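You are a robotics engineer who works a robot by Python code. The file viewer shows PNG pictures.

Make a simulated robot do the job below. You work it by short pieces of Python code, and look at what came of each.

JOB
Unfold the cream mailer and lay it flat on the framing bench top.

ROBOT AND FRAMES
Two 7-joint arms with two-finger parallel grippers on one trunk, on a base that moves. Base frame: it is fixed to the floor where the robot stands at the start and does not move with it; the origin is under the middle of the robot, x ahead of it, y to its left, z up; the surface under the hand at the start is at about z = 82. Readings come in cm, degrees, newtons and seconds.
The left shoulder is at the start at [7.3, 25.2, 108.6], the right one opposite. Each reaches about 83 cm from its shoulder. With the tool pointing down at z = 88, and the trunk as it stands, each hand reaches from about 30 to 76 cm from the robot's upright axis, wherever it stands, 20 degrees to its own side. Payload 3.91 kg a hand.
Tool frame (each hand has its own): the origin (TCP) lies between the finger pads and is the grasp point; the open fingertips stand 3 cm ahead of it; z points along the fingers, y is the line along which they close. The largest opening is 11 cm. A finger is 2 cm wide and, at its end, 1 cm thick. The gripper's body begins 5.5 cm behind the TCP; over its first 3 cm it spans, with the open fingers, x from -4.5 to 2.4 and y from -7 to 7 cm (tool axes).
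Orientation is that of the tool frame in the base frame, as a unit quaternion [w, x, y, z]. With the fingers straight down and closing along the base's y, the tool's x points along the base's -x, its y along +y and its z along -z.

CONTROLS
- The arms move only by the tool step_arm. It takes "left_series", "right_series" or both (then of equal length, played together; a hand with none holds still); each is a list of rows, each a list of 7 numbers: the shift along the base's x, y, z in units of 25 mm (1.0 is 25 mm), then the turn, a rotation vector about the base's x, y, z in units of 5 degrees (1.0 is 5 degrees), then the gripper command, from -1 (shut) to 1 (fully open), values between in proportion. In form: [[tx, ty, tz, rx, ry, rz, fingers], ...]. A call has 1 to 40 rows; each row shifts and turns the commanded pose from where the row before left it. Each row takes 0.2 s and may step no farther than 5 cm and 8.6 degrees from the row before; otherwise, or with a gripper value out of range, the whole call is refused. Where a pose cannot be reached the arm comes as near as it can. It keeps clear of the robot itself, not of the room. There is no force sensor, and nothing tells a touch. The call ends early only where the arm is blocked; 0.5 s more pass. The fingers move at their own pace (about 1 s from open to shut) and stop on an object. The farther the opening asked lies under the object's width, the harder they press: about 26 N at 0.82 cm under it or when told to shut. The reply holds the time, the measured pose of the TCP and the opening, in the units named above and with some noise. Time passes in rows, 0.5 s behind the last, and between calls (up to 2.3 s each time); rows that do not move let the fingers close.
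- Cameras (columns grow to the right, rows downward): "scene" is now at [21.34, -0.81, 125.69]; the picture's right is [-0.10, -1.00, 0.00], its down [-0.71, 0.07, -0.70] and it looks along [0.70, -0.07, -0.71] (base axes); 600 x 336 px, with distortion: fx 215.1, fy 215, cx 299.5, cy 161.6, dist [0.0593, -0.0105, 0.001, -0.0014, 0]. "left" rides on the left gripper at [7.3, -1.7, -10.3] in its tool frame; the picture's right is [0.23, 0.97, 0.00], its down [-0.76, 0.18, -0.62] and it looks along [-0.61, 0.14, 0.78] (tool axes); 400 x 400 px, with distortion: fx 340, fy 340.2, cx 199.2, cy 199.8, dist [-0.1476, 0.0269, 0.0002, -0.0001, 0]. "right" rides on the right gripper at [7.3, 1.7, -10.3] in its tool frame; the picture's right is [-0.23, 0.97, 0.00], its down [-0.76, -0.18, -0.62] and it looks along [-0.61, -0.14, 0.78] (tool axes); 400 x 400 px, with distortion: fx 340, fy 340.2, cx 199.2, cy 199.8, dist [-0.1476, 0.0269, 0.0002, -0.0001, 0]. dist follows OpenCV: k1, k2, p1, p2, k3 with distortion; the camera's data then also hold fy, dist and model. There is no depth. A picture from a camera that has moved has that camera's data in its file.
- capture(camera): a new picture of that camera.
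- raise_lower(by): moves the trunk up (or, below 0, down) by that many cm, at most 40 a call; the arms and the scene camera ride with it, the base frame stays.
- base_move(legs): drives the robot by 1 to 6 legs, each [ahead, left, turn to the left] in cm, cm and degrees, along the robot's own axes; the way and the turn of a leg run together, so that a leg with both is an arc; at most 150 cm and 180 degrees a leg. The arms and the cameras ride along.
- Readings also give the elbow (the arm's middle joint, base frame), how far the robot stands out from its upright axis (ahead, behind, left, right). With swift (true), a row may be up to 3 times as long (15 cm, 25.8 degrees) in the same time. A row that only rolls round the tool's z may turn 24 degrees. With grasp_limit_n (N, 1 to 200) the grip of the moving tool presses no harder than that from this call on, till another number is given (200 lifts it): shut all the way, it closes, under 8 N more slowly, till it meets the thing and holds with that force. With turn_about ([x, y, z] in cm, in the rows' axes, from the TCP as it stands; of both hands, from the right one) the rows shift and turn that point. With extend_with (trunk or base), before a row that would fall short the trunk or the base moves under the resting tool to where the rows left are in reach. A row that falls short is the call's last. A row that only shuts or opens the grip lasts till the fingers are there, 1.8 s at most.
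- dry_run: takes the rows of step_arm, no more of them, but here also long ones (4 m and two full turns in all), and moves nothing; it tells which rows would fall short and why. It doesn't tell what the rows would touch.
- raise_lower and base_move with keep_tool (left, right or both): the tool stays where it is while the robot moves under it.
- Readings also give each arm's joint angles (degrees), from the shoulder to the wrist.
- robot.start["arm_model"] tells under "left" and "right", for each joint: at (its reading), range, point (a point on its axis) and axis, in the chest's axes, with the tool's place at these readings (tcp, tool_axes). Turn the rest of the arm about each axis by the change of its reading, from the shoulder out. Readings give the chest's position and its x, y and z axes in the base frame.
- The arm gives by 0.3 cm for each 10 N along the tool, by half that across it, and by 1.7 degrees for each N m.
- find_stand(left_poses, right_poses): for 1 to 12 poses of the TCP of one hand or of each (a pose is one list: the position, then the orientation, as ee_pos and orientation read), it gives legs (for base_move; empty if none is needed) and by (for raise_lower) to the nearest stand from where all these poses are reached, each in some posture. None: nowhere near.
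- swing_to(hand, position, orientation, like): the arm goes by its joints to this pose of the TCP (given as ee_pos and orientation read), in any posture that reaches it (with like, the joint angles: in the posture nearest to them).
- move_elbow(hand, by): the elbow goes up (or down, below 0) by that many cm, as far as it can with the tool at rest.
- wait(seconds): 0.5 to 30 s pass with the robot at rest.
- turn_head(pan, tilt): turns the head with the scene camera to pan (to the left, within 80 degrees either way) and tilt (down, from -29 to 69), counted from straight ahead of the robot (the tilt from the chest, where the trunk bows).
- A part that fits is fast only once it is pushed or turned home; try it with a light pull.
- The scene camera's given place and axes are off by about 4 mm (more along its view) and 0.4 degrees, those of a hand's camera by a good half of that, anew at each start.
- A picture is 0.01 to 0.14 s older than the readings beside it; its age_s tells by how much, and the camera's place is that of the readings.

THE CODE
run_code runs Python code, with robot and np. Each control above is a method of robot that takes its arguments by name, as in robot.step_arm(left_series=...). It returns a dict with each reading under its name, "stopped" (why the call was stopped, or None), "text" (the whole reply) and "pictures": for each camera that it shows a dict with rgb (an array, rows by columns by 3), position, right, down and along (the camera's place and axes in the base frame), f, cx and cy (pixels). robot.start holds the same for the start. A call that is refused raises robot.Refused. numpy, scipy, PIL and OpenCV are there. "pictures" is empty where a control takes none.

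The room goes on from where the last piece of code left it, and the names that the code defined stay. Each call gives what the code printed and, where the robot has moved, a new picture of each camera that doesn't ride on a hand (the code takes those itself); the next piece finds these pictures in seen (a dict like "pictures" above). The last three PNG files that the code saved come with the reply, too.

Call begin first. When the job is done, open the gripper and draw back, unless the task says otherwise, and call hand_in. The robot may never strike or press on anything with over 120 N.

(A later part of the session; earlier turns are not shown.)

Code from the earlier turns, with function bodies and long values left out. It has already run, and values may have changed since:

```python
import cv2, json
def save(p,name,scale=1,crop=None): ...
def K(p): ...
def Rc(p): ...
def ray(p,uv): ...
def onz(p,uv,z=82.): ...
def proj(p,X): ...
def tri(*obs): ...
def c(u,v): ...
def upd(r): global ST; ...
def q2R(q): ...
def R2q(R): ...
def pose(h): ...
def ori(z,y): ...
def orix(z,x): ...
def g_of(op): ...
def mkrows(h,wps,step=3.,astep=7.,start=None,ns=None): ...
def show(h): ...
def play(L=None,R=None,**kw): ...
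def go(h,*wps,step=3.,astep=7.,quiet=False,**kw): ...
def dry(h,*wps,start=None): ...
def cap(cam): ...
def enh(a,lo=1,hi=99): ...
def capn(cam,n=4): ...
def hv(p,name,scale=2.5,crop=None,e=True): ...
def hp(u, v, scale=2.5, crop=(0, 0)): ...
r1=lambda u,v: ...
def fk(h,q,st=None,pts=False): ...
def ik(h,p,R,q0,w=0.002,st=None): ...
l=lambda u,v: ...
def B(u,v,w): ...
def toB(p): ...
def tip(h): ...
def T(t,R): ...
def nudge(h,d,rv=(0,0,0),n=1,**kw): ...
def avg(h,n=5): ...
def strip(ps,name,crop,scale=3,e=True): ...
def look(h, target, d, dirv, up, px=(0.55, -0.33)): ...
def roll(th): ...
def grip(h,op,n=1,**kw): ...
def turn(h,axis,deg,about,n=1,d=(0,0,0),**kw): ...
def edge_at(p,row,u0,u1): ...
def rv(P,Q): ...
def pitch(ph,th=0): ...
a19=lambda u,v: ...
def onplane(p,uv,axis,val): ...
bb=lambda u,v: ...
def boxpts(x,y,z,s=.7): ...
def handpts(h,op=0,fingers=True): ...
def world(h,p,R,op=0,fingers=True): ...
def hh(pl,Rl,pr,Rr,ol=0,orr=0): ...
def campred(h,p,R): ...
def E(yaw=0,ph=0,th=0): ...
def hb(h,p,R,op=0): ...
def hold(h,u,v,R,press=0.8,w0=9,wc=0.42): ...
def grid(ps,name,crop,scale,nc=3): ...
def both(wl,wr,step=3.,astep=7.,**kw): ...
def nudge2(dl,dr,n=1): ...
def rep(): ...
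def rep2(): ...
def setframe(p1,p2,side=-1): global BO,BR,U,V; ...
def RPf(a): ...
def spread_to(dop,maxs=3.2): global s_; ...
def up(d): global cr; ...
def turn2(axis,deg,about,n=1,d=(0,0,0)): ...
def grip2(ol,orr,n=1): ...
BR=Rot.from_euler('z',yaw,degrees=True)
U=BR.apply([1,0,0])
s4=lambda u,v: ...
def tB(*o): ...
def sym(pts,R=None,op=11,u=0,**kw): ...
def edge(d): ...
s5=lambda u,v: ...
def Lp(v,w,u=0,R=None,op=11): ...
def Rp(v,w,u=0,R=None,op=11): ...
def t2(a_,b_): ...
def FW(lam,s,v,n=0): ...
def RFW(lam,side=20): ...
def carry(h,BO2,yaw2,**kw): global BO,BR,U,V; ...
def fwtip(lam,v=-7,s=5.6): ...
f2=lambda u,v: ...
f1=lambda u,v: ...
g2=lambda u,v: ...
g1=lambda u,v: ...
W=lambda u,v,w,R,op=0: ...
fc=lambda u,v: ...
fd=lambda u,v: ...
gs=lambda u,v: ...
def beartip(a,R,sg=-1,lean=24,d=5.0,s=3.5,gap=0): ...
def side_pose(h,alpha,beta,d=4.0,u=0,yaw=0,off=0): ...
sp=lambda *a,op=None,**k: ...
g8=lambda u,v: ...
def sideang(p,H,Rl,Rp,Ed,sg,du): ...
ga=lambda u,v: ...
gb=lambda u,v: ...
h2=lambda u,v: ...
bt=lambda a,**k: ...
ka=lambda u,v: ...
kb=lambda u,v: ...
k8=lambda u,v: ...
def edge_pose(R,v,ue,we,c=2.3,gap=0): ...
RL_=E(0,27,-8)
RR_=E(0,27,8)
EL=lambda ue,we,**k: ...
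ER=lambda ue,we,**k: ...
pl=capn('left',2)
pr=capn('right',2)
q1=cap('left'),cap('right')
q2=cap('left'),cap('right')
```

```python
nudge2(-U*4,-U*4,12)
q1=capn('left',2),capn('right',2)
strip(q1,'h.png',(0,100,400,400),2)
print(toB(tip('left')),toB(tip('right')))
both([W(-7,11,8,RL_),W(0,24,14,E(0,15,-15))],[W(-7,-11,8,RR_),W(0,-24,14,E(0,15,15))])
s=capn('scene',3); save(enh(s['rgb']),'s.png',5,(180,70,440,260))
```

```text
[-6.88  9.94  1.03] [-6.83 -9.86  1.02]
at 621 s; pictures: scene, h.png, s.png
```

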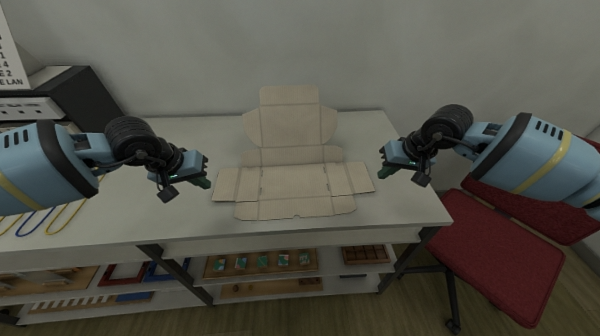

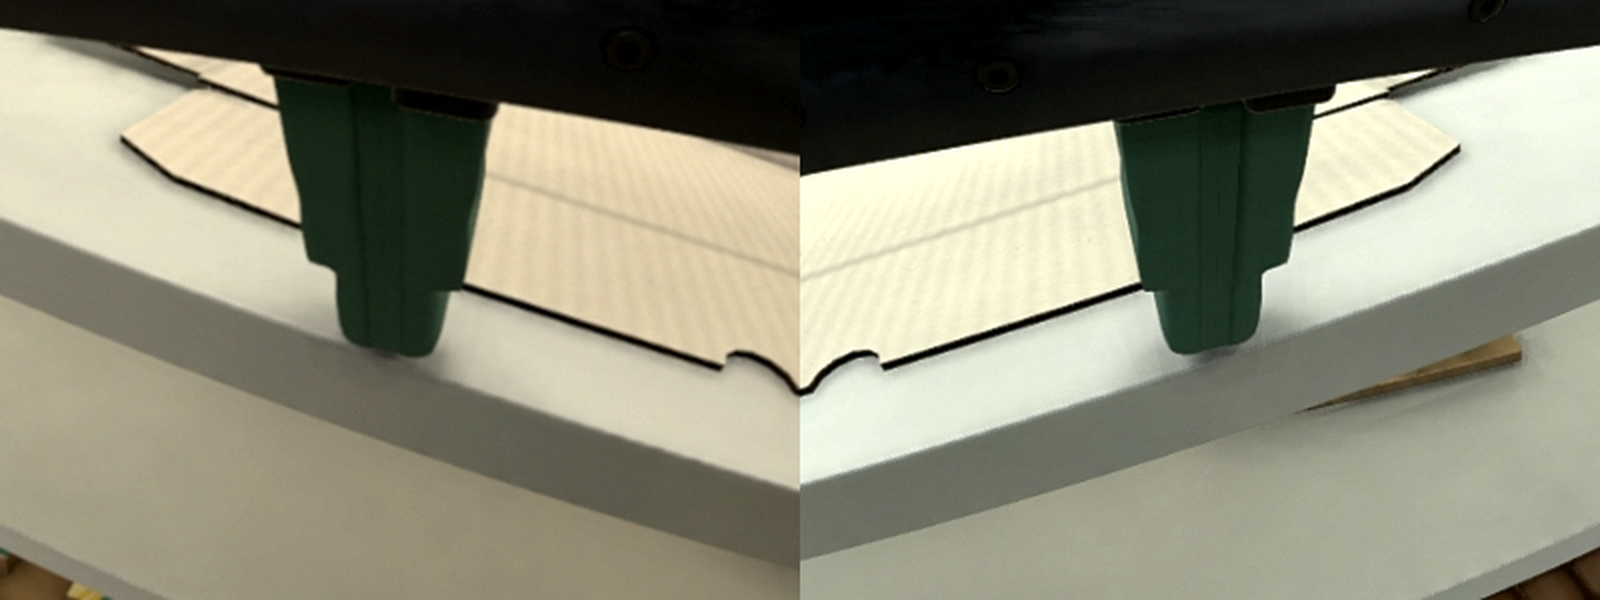

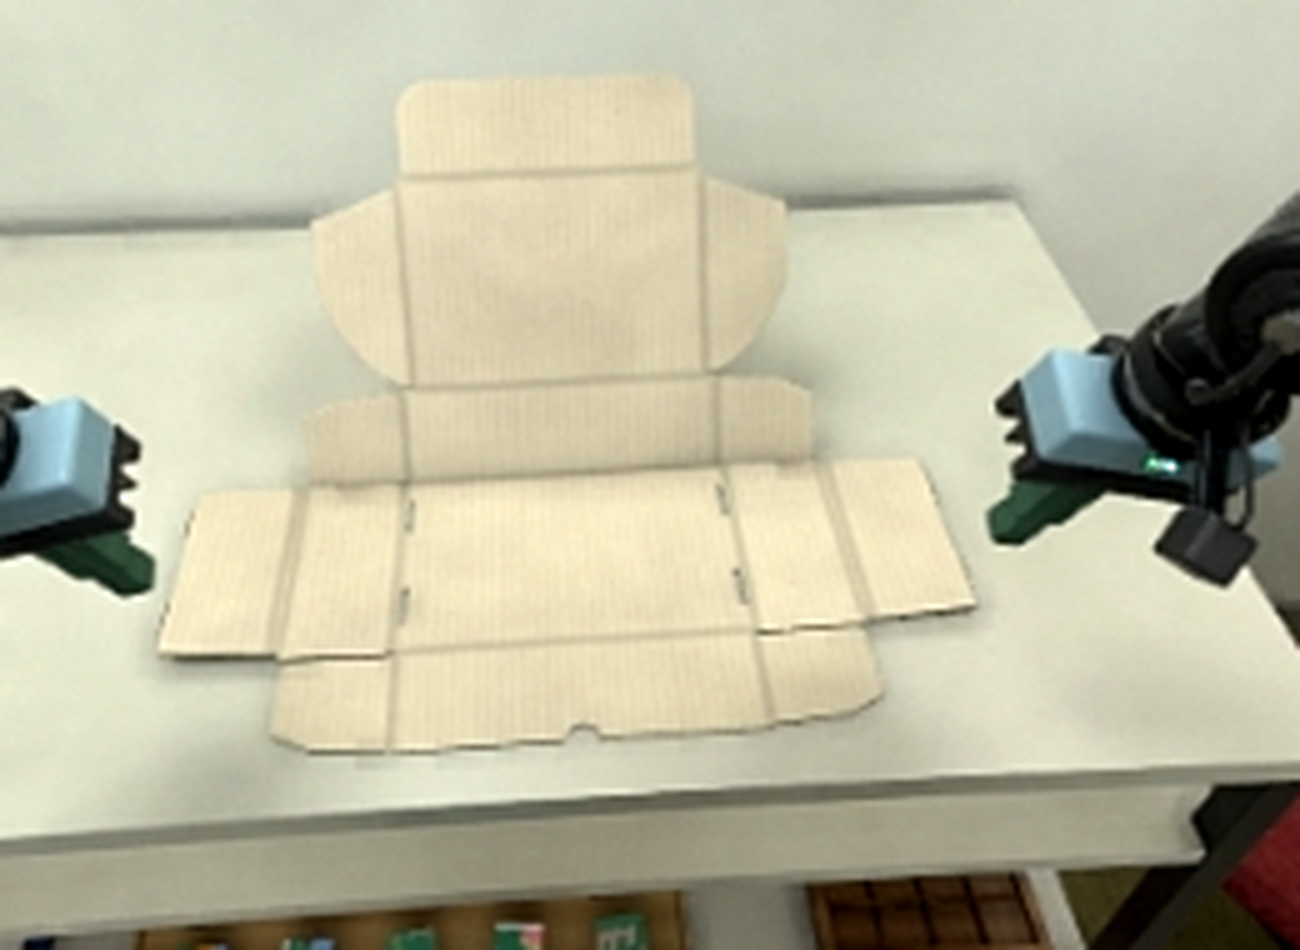

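```python
a=toB(onz(q1[0],f1(722,369),82.05)); b=toB(onz(q1[1],f2(884,368),82.05)); c=toB(onz(q1[0],f1(175,181),82.05)); d=toB(onz(q1[1],f2(1413,187),82.05))
print(a,b,c,d)
print('bench edge',toB(onz(q1[0],f1(700,456),82)),toB(onz(q1[1],f2(900,452),82)))
g5=lambda u,v:((u+.5)/5-.5+180,(v+.5)/5-.5+70)
for n,uv in dict(FL=(390,654),FR=(757,629),BL=(405,483),BR=(727,466),notch=(582,740)).items(): print(n,toB(onz(s,g5(*uv),82.2)))
```

```text
[-3.31  1.09  0.05] [-3.57 -1.21  0.05] [-2.8  17.37  0.05] [ -2.91 -16.97   0.05]
bench edge [-7.11  2.42  0.  ] [-7.18 -2.36  0.  ]
FL [ 2.99 12.56  0.2 ]
FR [  3.29 -12.39   0.2 ]
BL [18.9  12.52  0.2 ]
BR [ 19.01 -12.74   0.2 ]
notch [-4.38  0.07  0.2 ]
at 621 s; pictures: none, as the robot has not moved
```

```python
BO=B(11.7,0.05,0)
r=upd(robot.raise_lower(by=-15,keep_tool='both')); print(r['chest position'],r['stands out']); show('left'); show('right')
Rk=E(0,38,-8); Rh=E(0,12,8)
def bwtip(lean,R,v,s=5.6,gap=0):
    L=np.radians(lean); n=np.array([-np.cos(L),0,np.sin(L)]); M=(BR.inv()*R).as_matrix()
    off=0.9*abs(n@M[:,0])+0.9*abs(n@M[:,1])+0.1+gap
    return W(*(np.array([7.85+s*np.sin(L),v,0.1+s*np.cos(L)])+n*off),R)
dry('left',W(0,8,10,Rk),bwtip(28,Rk,8,gap=1.5),bwtip(60,Rk,8),bwtip(90,Rk,8))
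dry('right',W(-3,-8,9,Rh),W(-3,-8,0.3,Rh))
a=bwtip(28,Rk,8,gap=1.5); b=W(-3,-8,0.4,Rh); print(hh(a[0],a[1],b[0],b[1]))
```

```text
[5.5, 0.03, 109.72] [55.5, 30.6, 60.7, 57.9]
left p [49.13 25.92 98.78] z [ 0.27 -0.23 -0.93] y [-0.06  0.96 -0.26] open 0.01 j [115.4, 62.3, -68.9, 118.9, -90.1, 85.3, -117.9] elb [25.32, 53.48, 107.84]
right p [ 52.54 -23.43  98.86] z [ 0.24  0.27 -0.93] y [-0.07  0.96  0.26] open 0.04 j [107.1, 52.6, -57.9, 110.3, -93.2, 91.6, -127.3] elb [29.2, -49.86, 104.95]
every row is in reach
every row is in reach
4.8
at 624 s; pictures: scene
```

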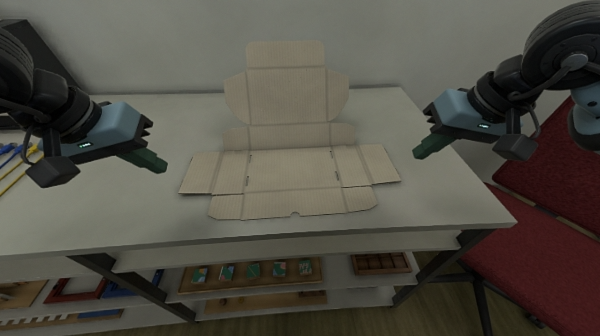

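```python
a=bwtip(90,Rk,8); P=world('left',a[0],a[1],0,False); print('body min z',P[:,2].min()-82)
go('right',W(-3,-12,12,Rh),quiet=True)
hold('right',-3,-8,Rh,press=0.45,w0=7,wc=0.48)
go('left',W(0,10,12,Rk),bwtip(28,Rk,8,gap=2),step=2.5,quiet=True); p1=cap('left')
go('left',*[bwtip(L,Rk,8) for L in (30,42,54)],step=0.5,quiet=True); p2=cap('left'); s1=cap('scene')
go('left',*[bwtip(L,Rk,8) for L in (66,76,84)],step=0.5,quiet=True); p3=cap('left'); print(toB(tip('left')))
grid([p1,p2,p3],'l.png',(0,100,400,400),1.4,3); save(s1,'s.png',1.5)
```

```text
body min z 3.61087246679476
hold right [-3.02 -7.96  0.52]
[13.36  7.95  1.44]
at 636 s; pictures: scene, l.png, s.png
```

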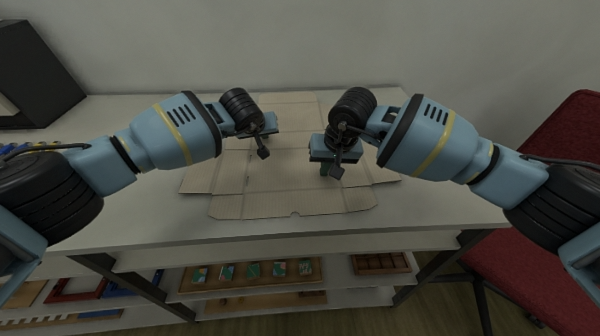

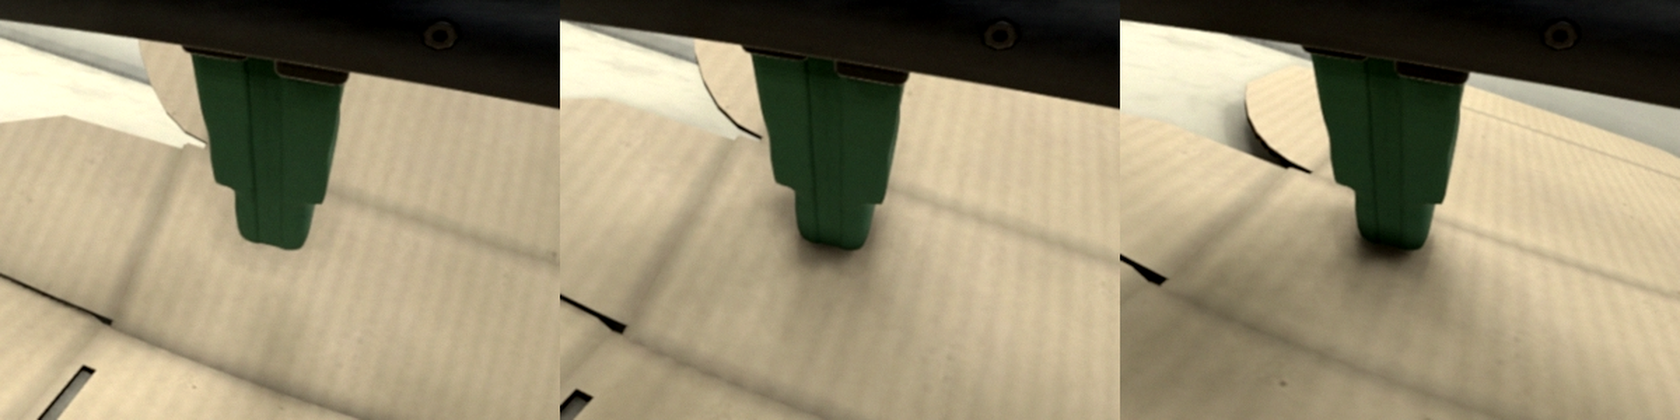

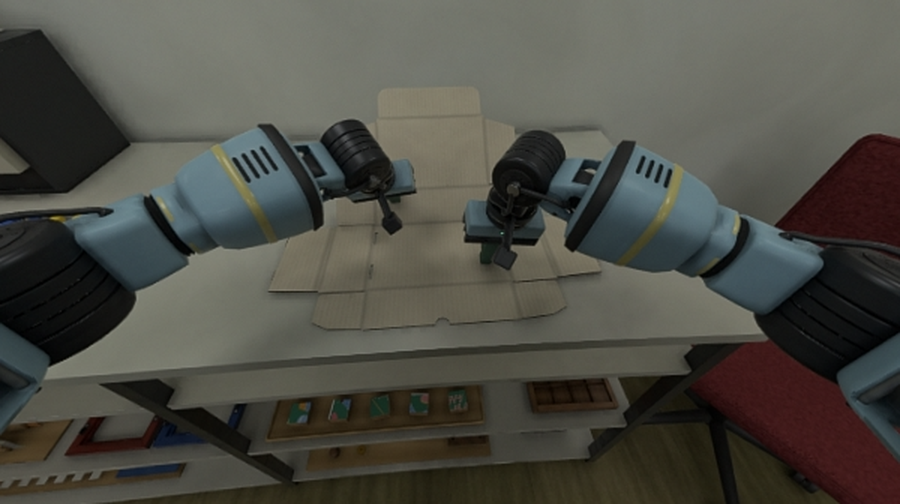

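```python
t0=toB(tip('left')); nudge('left',[0,0,0.85-0.45-t0[2]],n=4); print(toB(tip('left')))
robot.wait(seconds=20); upd(robot.wait(seconds=0.5)); print(toB(tip('left'))); p1=cap('left')
nudge('left',[0,0,3],n=5)
go('left',W(3,26,8,E(-25,40,-15)),quiet=True)
robot.wait(seconds=3)
p2=capn('left',2); strip([p1,p2],'l.png',(0,100,400,400),2)
s=capn('scene',3); save(enh(s['rgb']),'s.png',5,(160,50,420,240))
```

```text
[13.25  8.04  0.93]
[13.26  8.03  0.92]
at 664 s; pictures: scene, l.png, s.png
```

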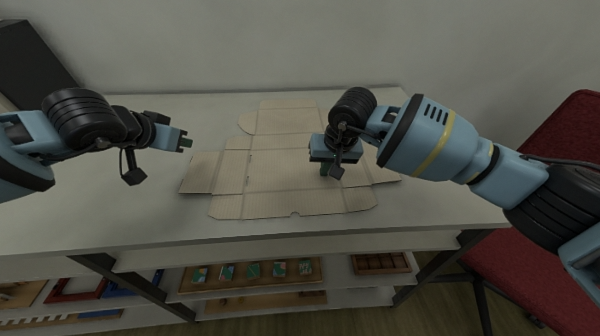

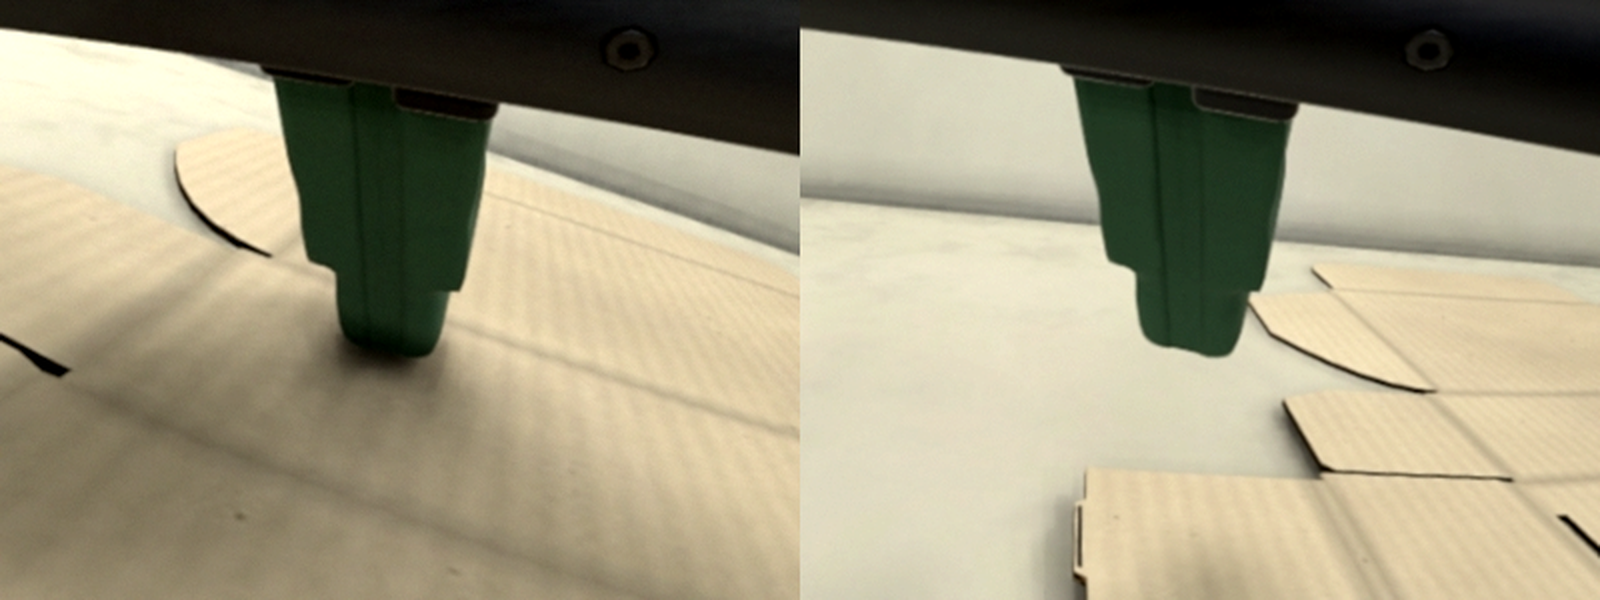

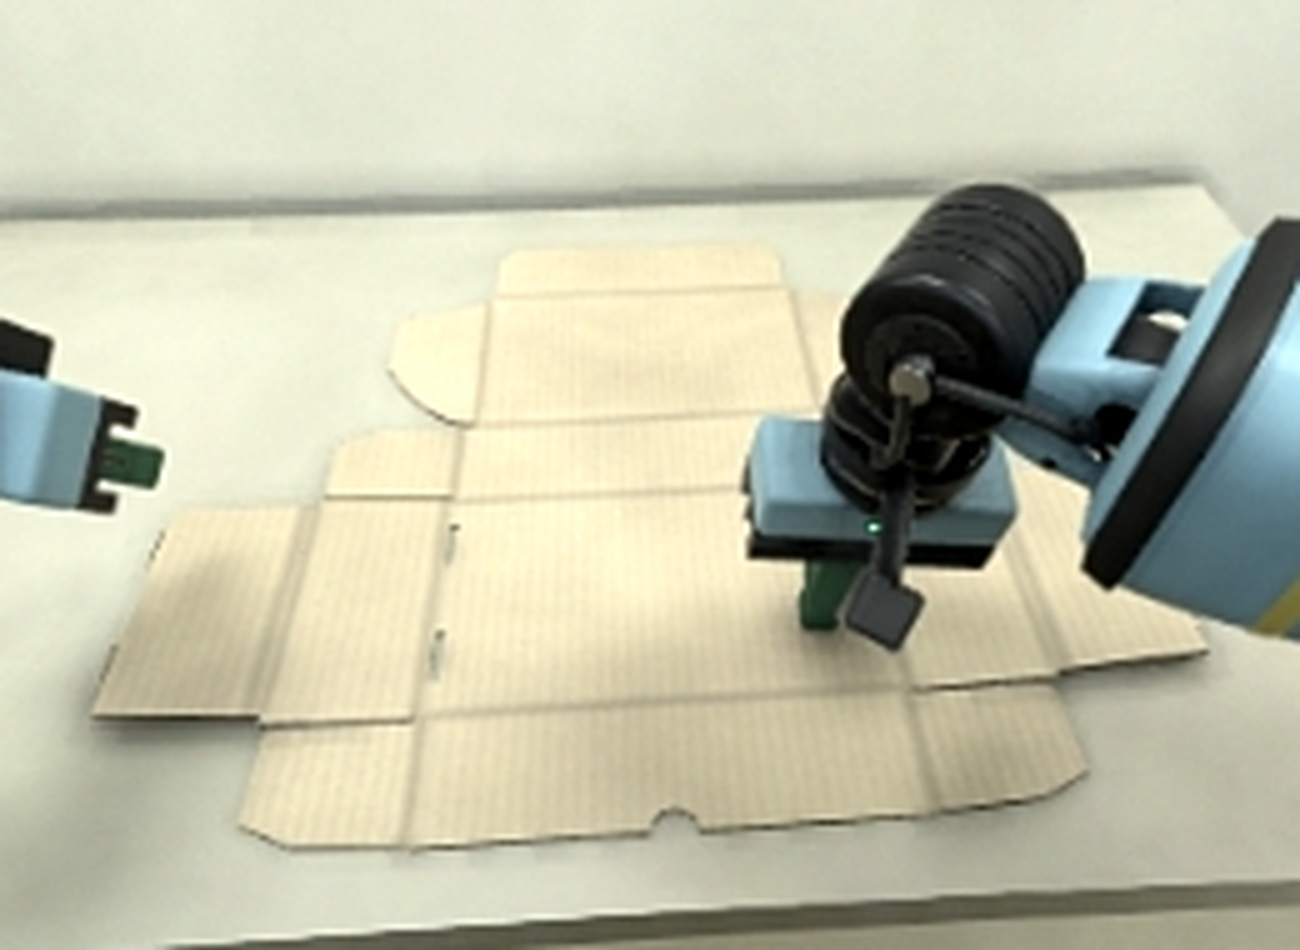

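```python
nudge('right',[0,0,3],n=3)
go('right',W(-3,-24,9,E(0,30,10)),quiet=True)
Rv1=E(0,42,-6); Rv2=E(0,42,6)
for h,w in (('left',W(-9,31,3.0,Rv1)),('right',W(-9,-31,3.0,Rv2))):
    P=world(h,w[0],w[1],0); print(P[:,2].min()-82); dry(h,w)
both([W(-9,31,8,Rv1),W(-9,31,3.0,Rv1)],[W(-9,-31,8,Rv2),W(-9,-31,3.0,Rv2)])
pl=capn('left',3); pr=capn('right',3); strip([pl,pr],'h.png',(0,130,400,400),2)
print(toB(pl['position']),toB(pr['position']))
```

```text
2.2300064978474268
every row is in reach
2.2300064978474268
every row is in reach
[-23.33  29.87   8.27] [-23.37 -29.67   8.18]
at 669 s; pictures: scene, h.png
```

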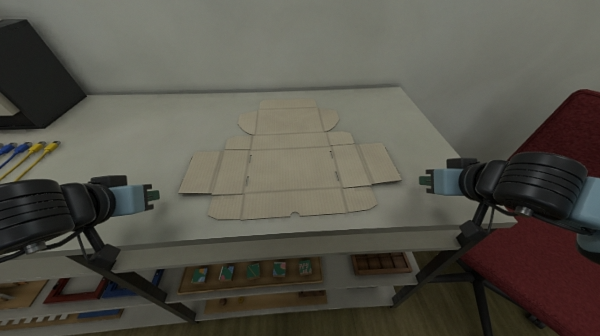

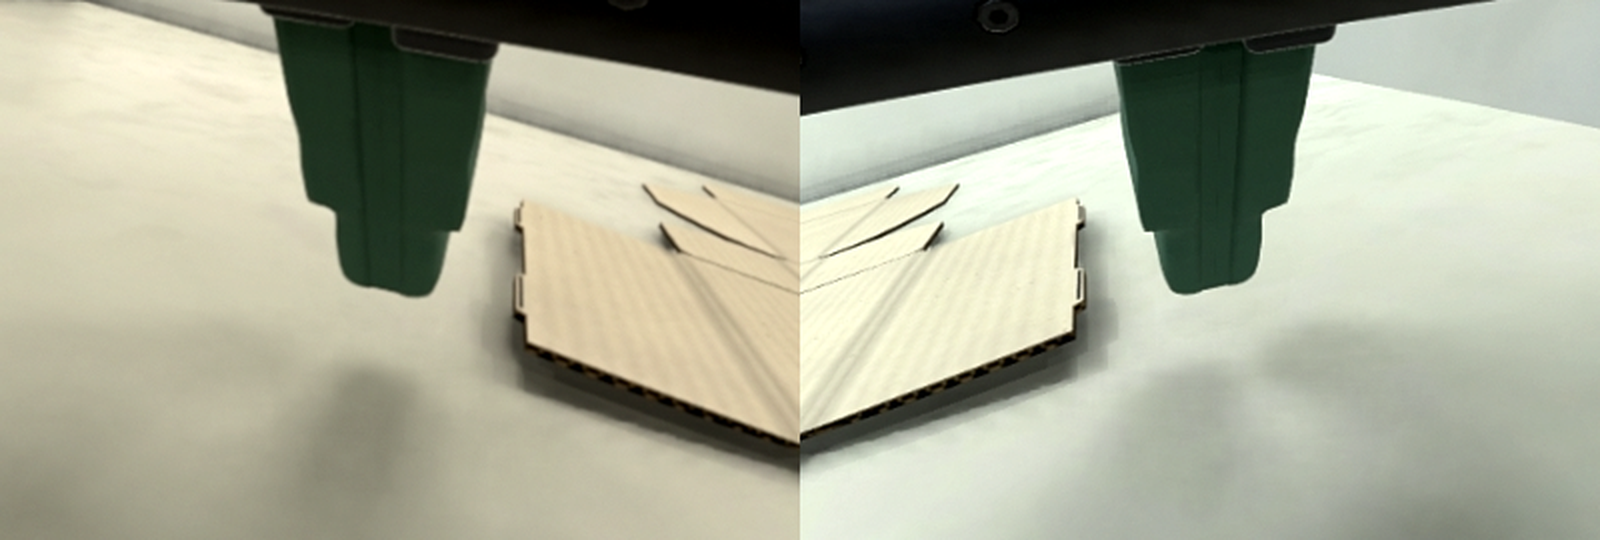

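```python
m1=lambda u,v:hp(u,v,2,(0,130)); m2=lambda u,v:hp(u-800,v,2,(0,130))
print('L front',onplane(pl,m1(527,341),0,-7.55),'back',onplane(pl,m1(523,200),0,7.55),'roll',onplane(pl,m1(797,440),0,-7.55),'ear',onplane(pl,m1(662,223),0,13.2),'wing',onplane(pl,m1(644,184),0,28.5),'tuck',onplane(pl,m1(704,187),0,36.5))
print('R front',onplane(pr,m2(1074,330),0,-7.55),'back',onplane(pr,m2(1078,198),0,7.55),'roll',onplane(pr,m2(803,431),0,-7.55),'ear',onplane(pr,m2(941,222),0,13.2),'wing',onplane(pr,m2(958,184),0,28.5),'tuck',onplane(pr,m2(897,187),0,36.5))
```

```text
L front [-7.55 27.58  1.24] back [ 7.55 27.58  1.15] roll [-7.55 20.27  0.65] ear [13.2  19.63  0.76] wing [28.5  17.61  0.13] tuck [36.5  10.64  0.08]
R front [ -7.55 -27.39   1.37] back [  7.55 -27.29   1.06] roll [ -7.55 -20.02   0.75] ear [ 13.2  -19.39   0.61] wing [ 28.5  -17.27  -0.1 ] tuck [ 36.5  -10.18  -0.12]
at 669 s; pictures: none, as the robot has not moved
```

```python
robot.wait(seconds=30); upd(robot.wait(seconds=30))
pl2=capn('left',3); pr2=capn('right',3)
def shift(a,b,box):
    A=cv2.cvtColor(a['rgb'][::-1,::-1],cv2.COLOR_RGB2GRAY).astype(np.float32); Bq=cv2.cvtColor(b['rgb'][::-1,::-1],cv2.COLOR_RGB2GRAY).astype(np.float32)
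    x0,y0,x1,y1=box; t=A[y0:y1,x0:x1]; r=cv2.matchTemplate(Bq[y0-12:y1+12,x0-6:x1+6],t,cv2.TM_CCOEFF_NORMED); iy,ix=np.unravel_index(r.argmax(),r.shape); return ix-6,iy-12,round(float(r.max()),3)
print(shift(pl,pl2,(250,285,290,315)),shift(pl,pl2,(322,235,345,258)),shift(pr,pr2,(110,280,150,310)),shift(pr,pr2,(55,235,78,258)))
strip([pl2,pr2],'h.png',(0,130,400,400),2)
```

```text
(np.int64(0), np.int64(0), 0.996) (np.int64(0), np.int64(0), 0.993) (np.int64(0), np.int64(0), 0.998) (np.int64(0), np.int64(0), 0.999)
at 729 s; pictures: scene, h.png
```

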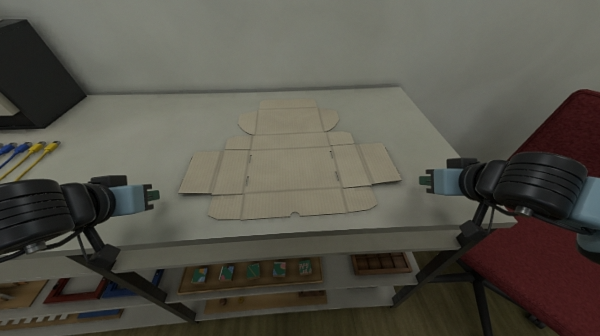

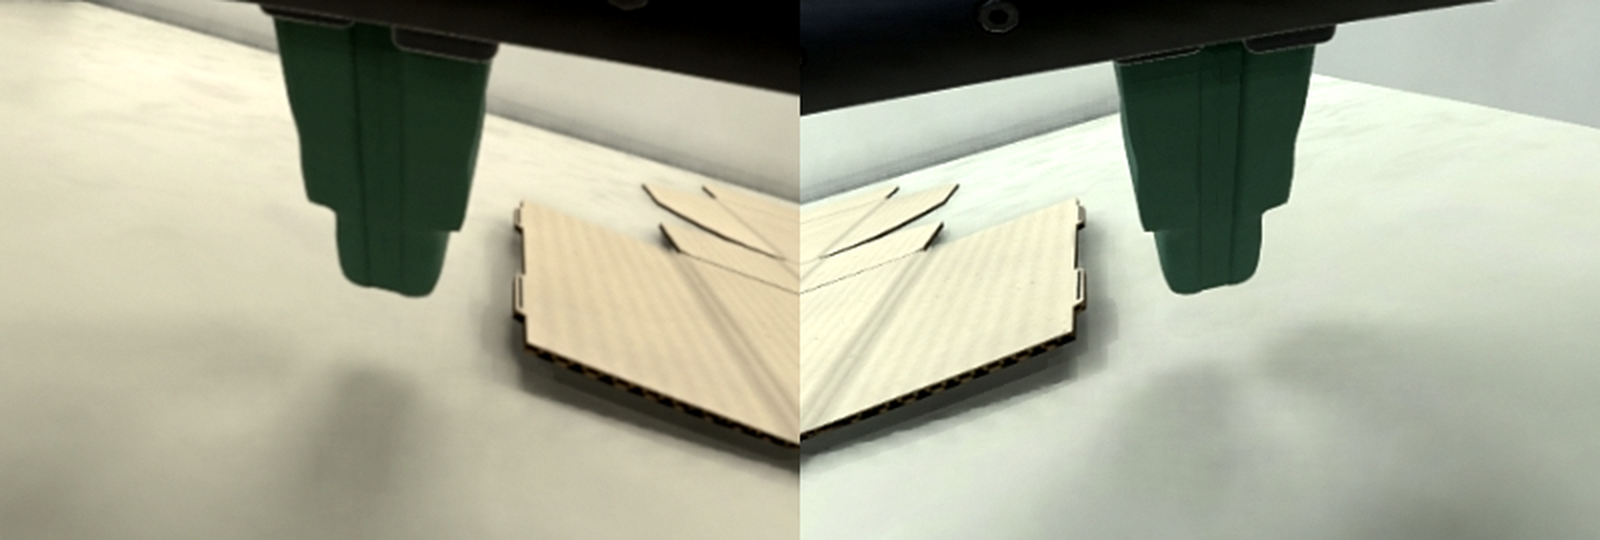

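```python
Ra=E(0,12,-6); Rb2=E(0,12,6)
dry('left',W(0,18,6,Ra),W(0,18,0.3,Ra)); dry('right',W(0,-18,6,Rb2),W(0,-18,0.3,Rb2))
both([W(-9,31,8,Rv1),W(0,18.3,7,Ra),W(0,18.3,1.7,Ra)],[W(-9,-31,8,Rv2),W(0,-18.3,7,Rb2),W(0,-18.3,1.7,Rb2)],step=2.5)
a=toB(tip('left'))[2]; b=toB(tip('right'))[2]
nudge2([0,0,0.5-0.4-a],[0,0,0.5-0.4-b],4); print(toB(tip('left')),toB(tip('right')))
robot.wait(seconds=30); upd(robot.wait(seconds=30))
q1=cap('left'),cap('right')
nudge2([0,0,4],[0,0,4],4)
Ra2=E(0,35,-6); Rb3=E(0,35,6)
dry('left',W(11.5,17,5,Ra2),W(11.5,17,0.5,Ra2)); dry('right',W(11.5,-17,5,Rb3),W(11.5,-17,0.5,Rb3))
strip(q1,'h.png',(0,130,400,400),2)
```

```text
every row is in reach
every row is in reach
[ 0.01 18.4   0.64] [  0.12 -18.48   0.54]
every row is in reach
every row is in reach
at 794 s; pictures: scene, h.png
```

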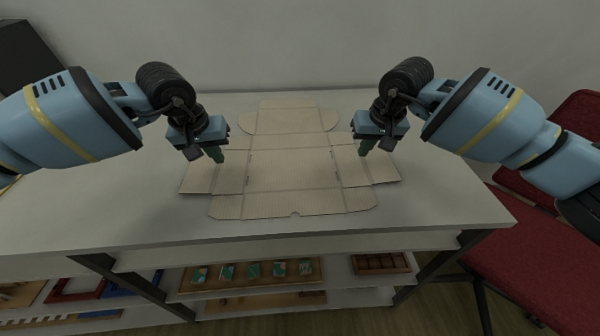

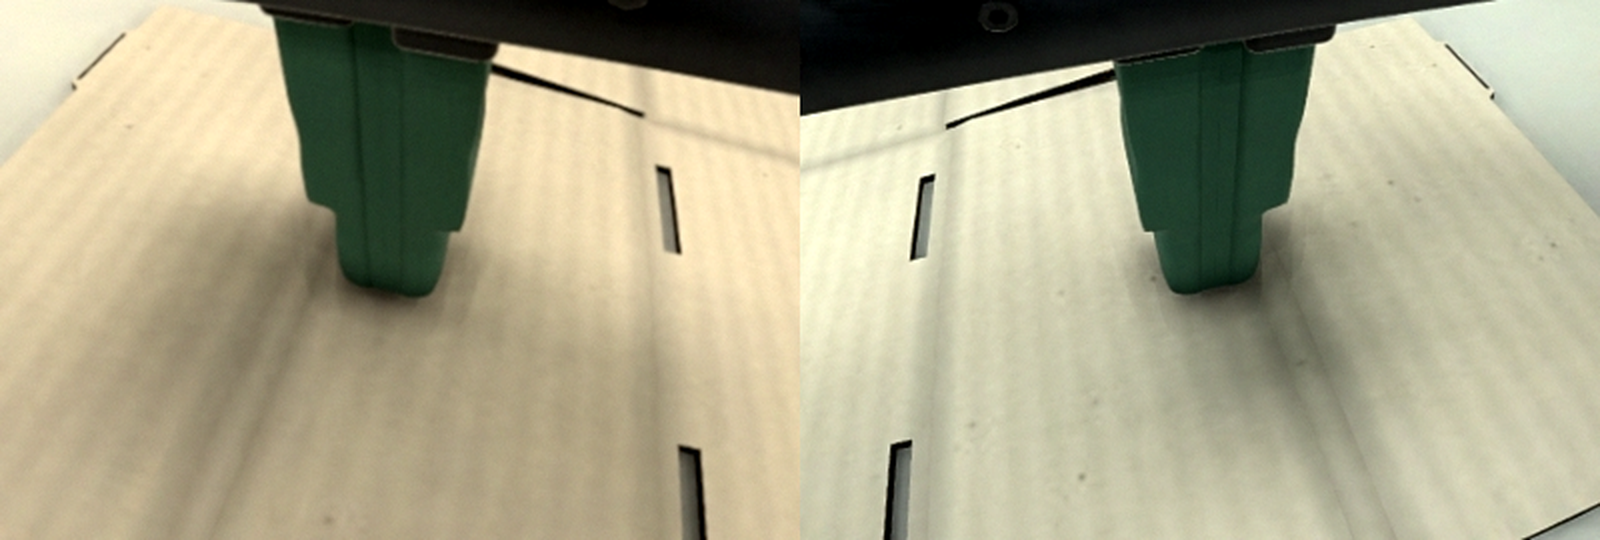

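```python
both([W(11.5,17,5,Ra2),W(11.5,17,2.0,Ra2)],[W(11.5,-17,5,Rb3),W(11.5,-17,2.0,Rb3)],step=2.5)
a=toB(tip('left'))[2]; b=toB(tip('right'))[2]
nudge2([0,0,0.87-0.35-a],[0,0,0.87-0.35-b],4); print(toB(tip('left')),toB(tip('right')))
upd(robot.wait(seconds=20))
nudge2([0,0,4],[0,0,4],4)
both([W(-9,31,8,Rv1),W(-9,31,3.0,Rv1)],[W(-9,-31,8,Rv2),W(-9,-31,3.0,Rv2)])
upd(robot.wait(seconds=15))
pl3=capn('left',3); pr3=capn('right',3); strip([pl3,pr3],'h.png',(0,130,400,400),2)
```

```text
[11.44 17.03  0.84] [ 11.56 -17.06   0.8 ]
at 836 s; pictures: scene, h.png
```

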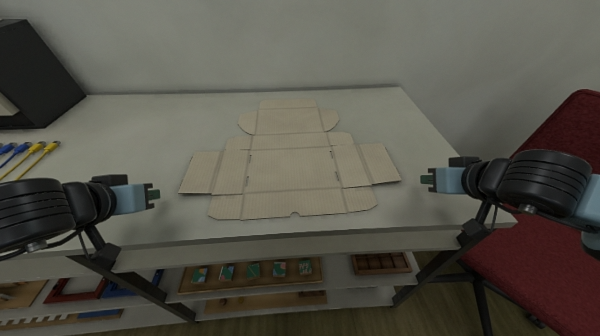

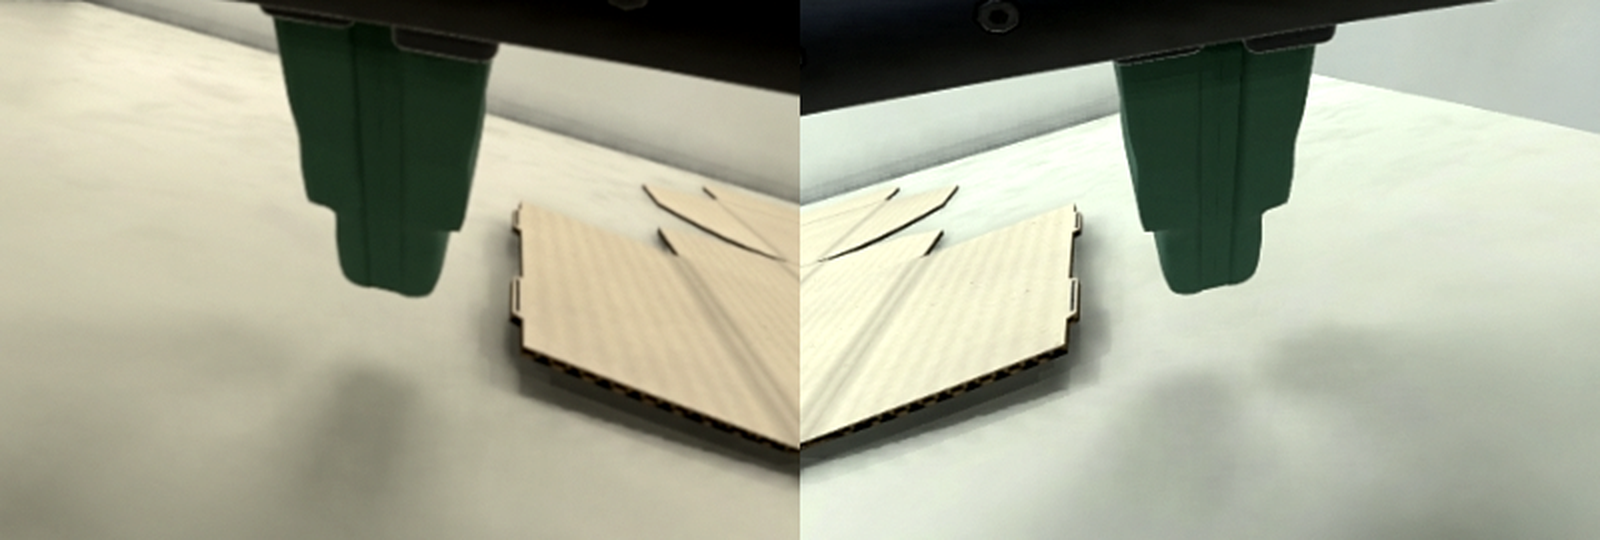

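```python
print('L',onplane(pl3,m1(523,346),0,-7.55),onplane(pl3,m1(521,203),0,7.55),'ear',onplane(pl3,m1(660,229),0,13.2))
print('R',onplane(pr3,m2(1066,342),0,-7.55),onplane(pr3,m2(1074,204),0,7.55),'ear',onplane(pr3,m2(941,230),0,13.2))
both([W(-9,31,12,Rv1),W(-17,33,20,E(0,20,-10),11)],[W(-9,-31,12,Rv2),W(-17,-33,20,E(0,20,10),11)])
grip2(11,11); upd(robot.wait(seconds=5)); show('left'); show('right')
s=capn('scene',4); save(enh(s['rgb']),'s.png',5,(160,60,440,250))
s0=robot.start['pictures']['scene']; save(np.concatenate([s0['rgb'],s['rgb']],0),'cmp.png',2)
```

```text
L [-7.55 27.5   1.12] [ 7.55 27.47  0.98] ear [13.2  19.49  0.42]
R [ -7.55 -27.3    1.22] [  7.55 -27.13   0.89] ear [ 13.2  -19.31   0.24]
left p [ 42.98  34.14 104.71] z [ 0.35 -0.14 -0.92] y [-0.06  0.98 -0.18] open 11.0 j [128.0, 78.9, -69.6, 126.6, -82.5, 91.0, -125.2] elb [16.47, 57.24, 110.43]
right p [ 47.54 -32.54 104.66] z [ 0.33  0.19 -0.92] y [-0.07  0.98  0.18] open 10.96 j [117.8, 70.0, -60.2, 118.1, -85.4, 92.9, -133.6] elb [21.34, -55.58, 109.31]
at 844 s; pictures: scene, s.png, cmp.png
```

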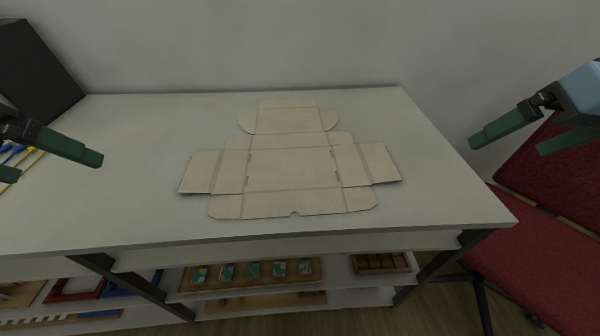

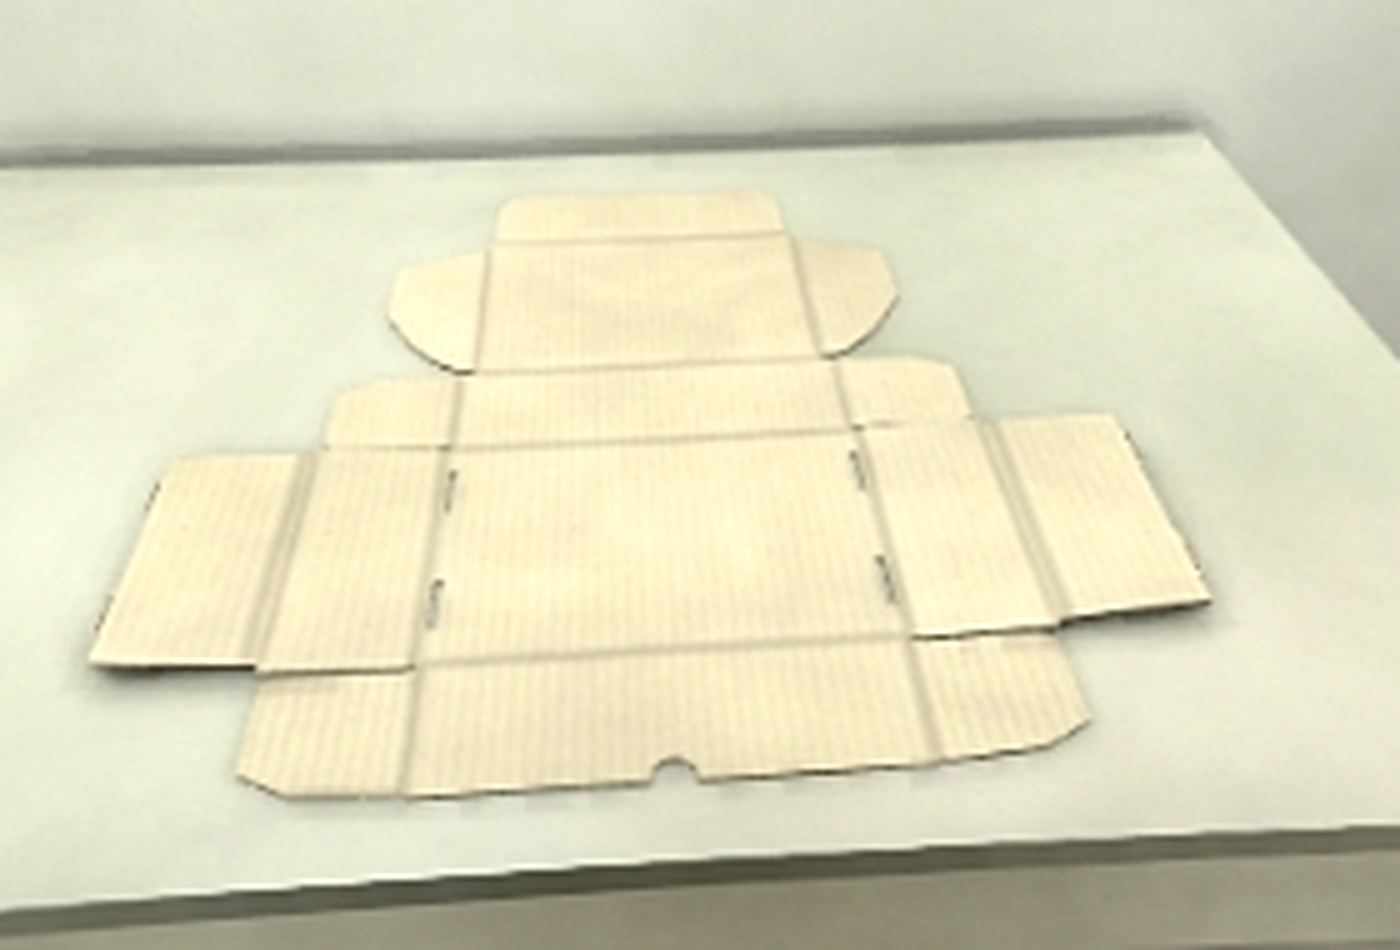

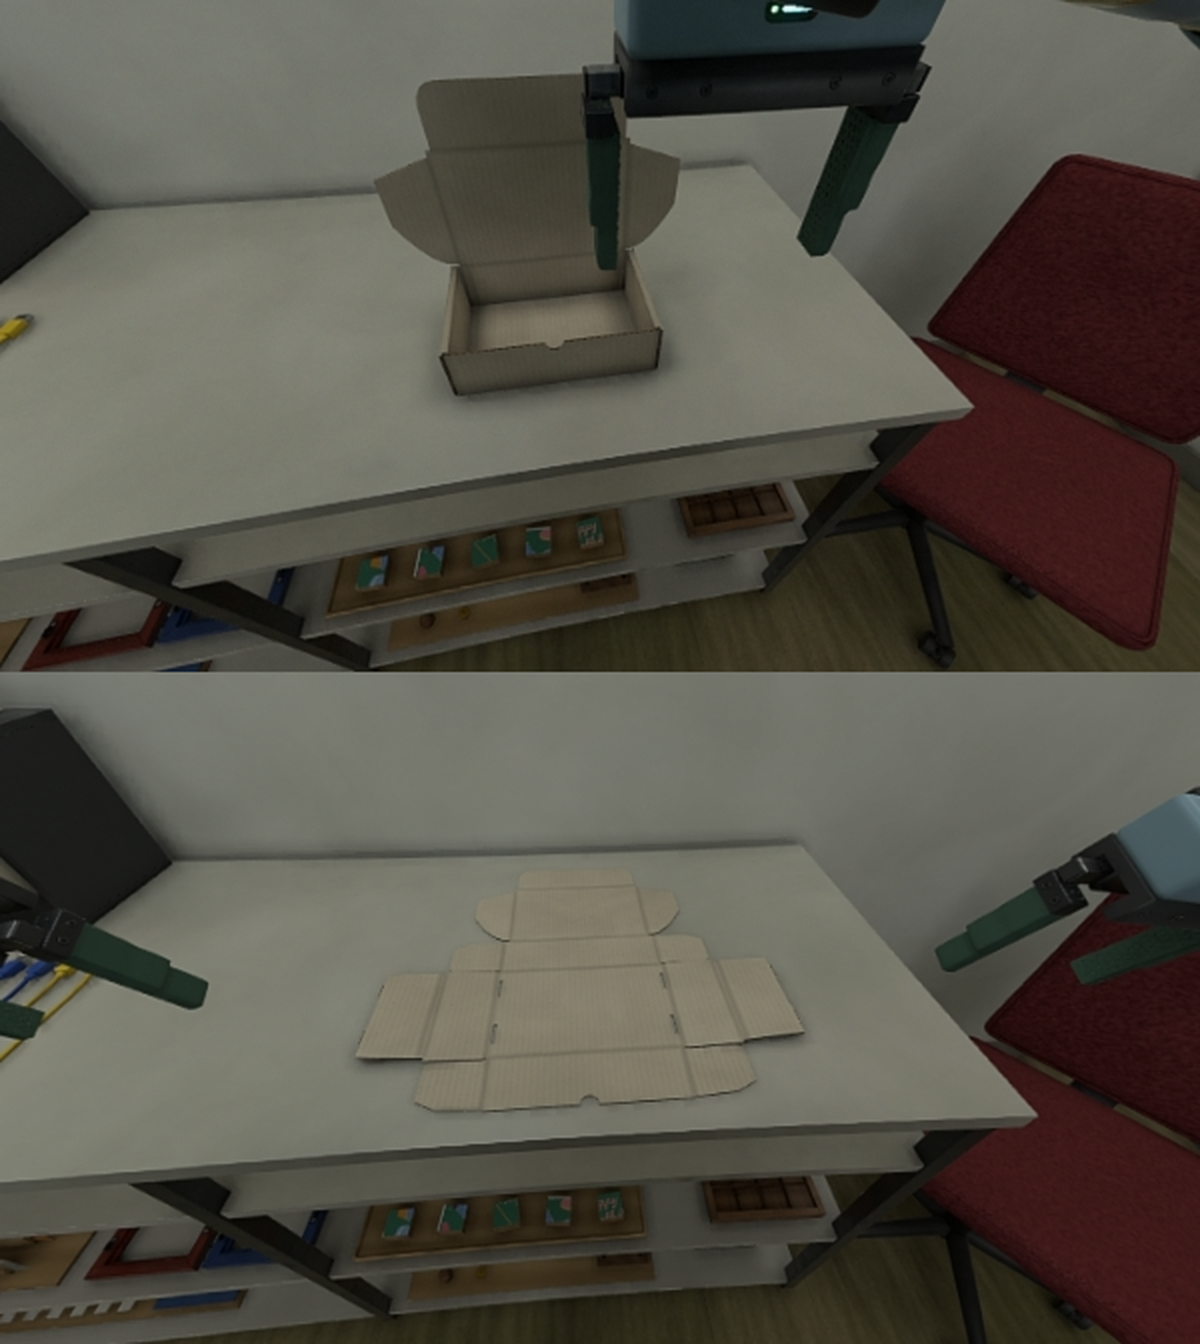

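Request:
hand_in()

```text
Handed in.
```

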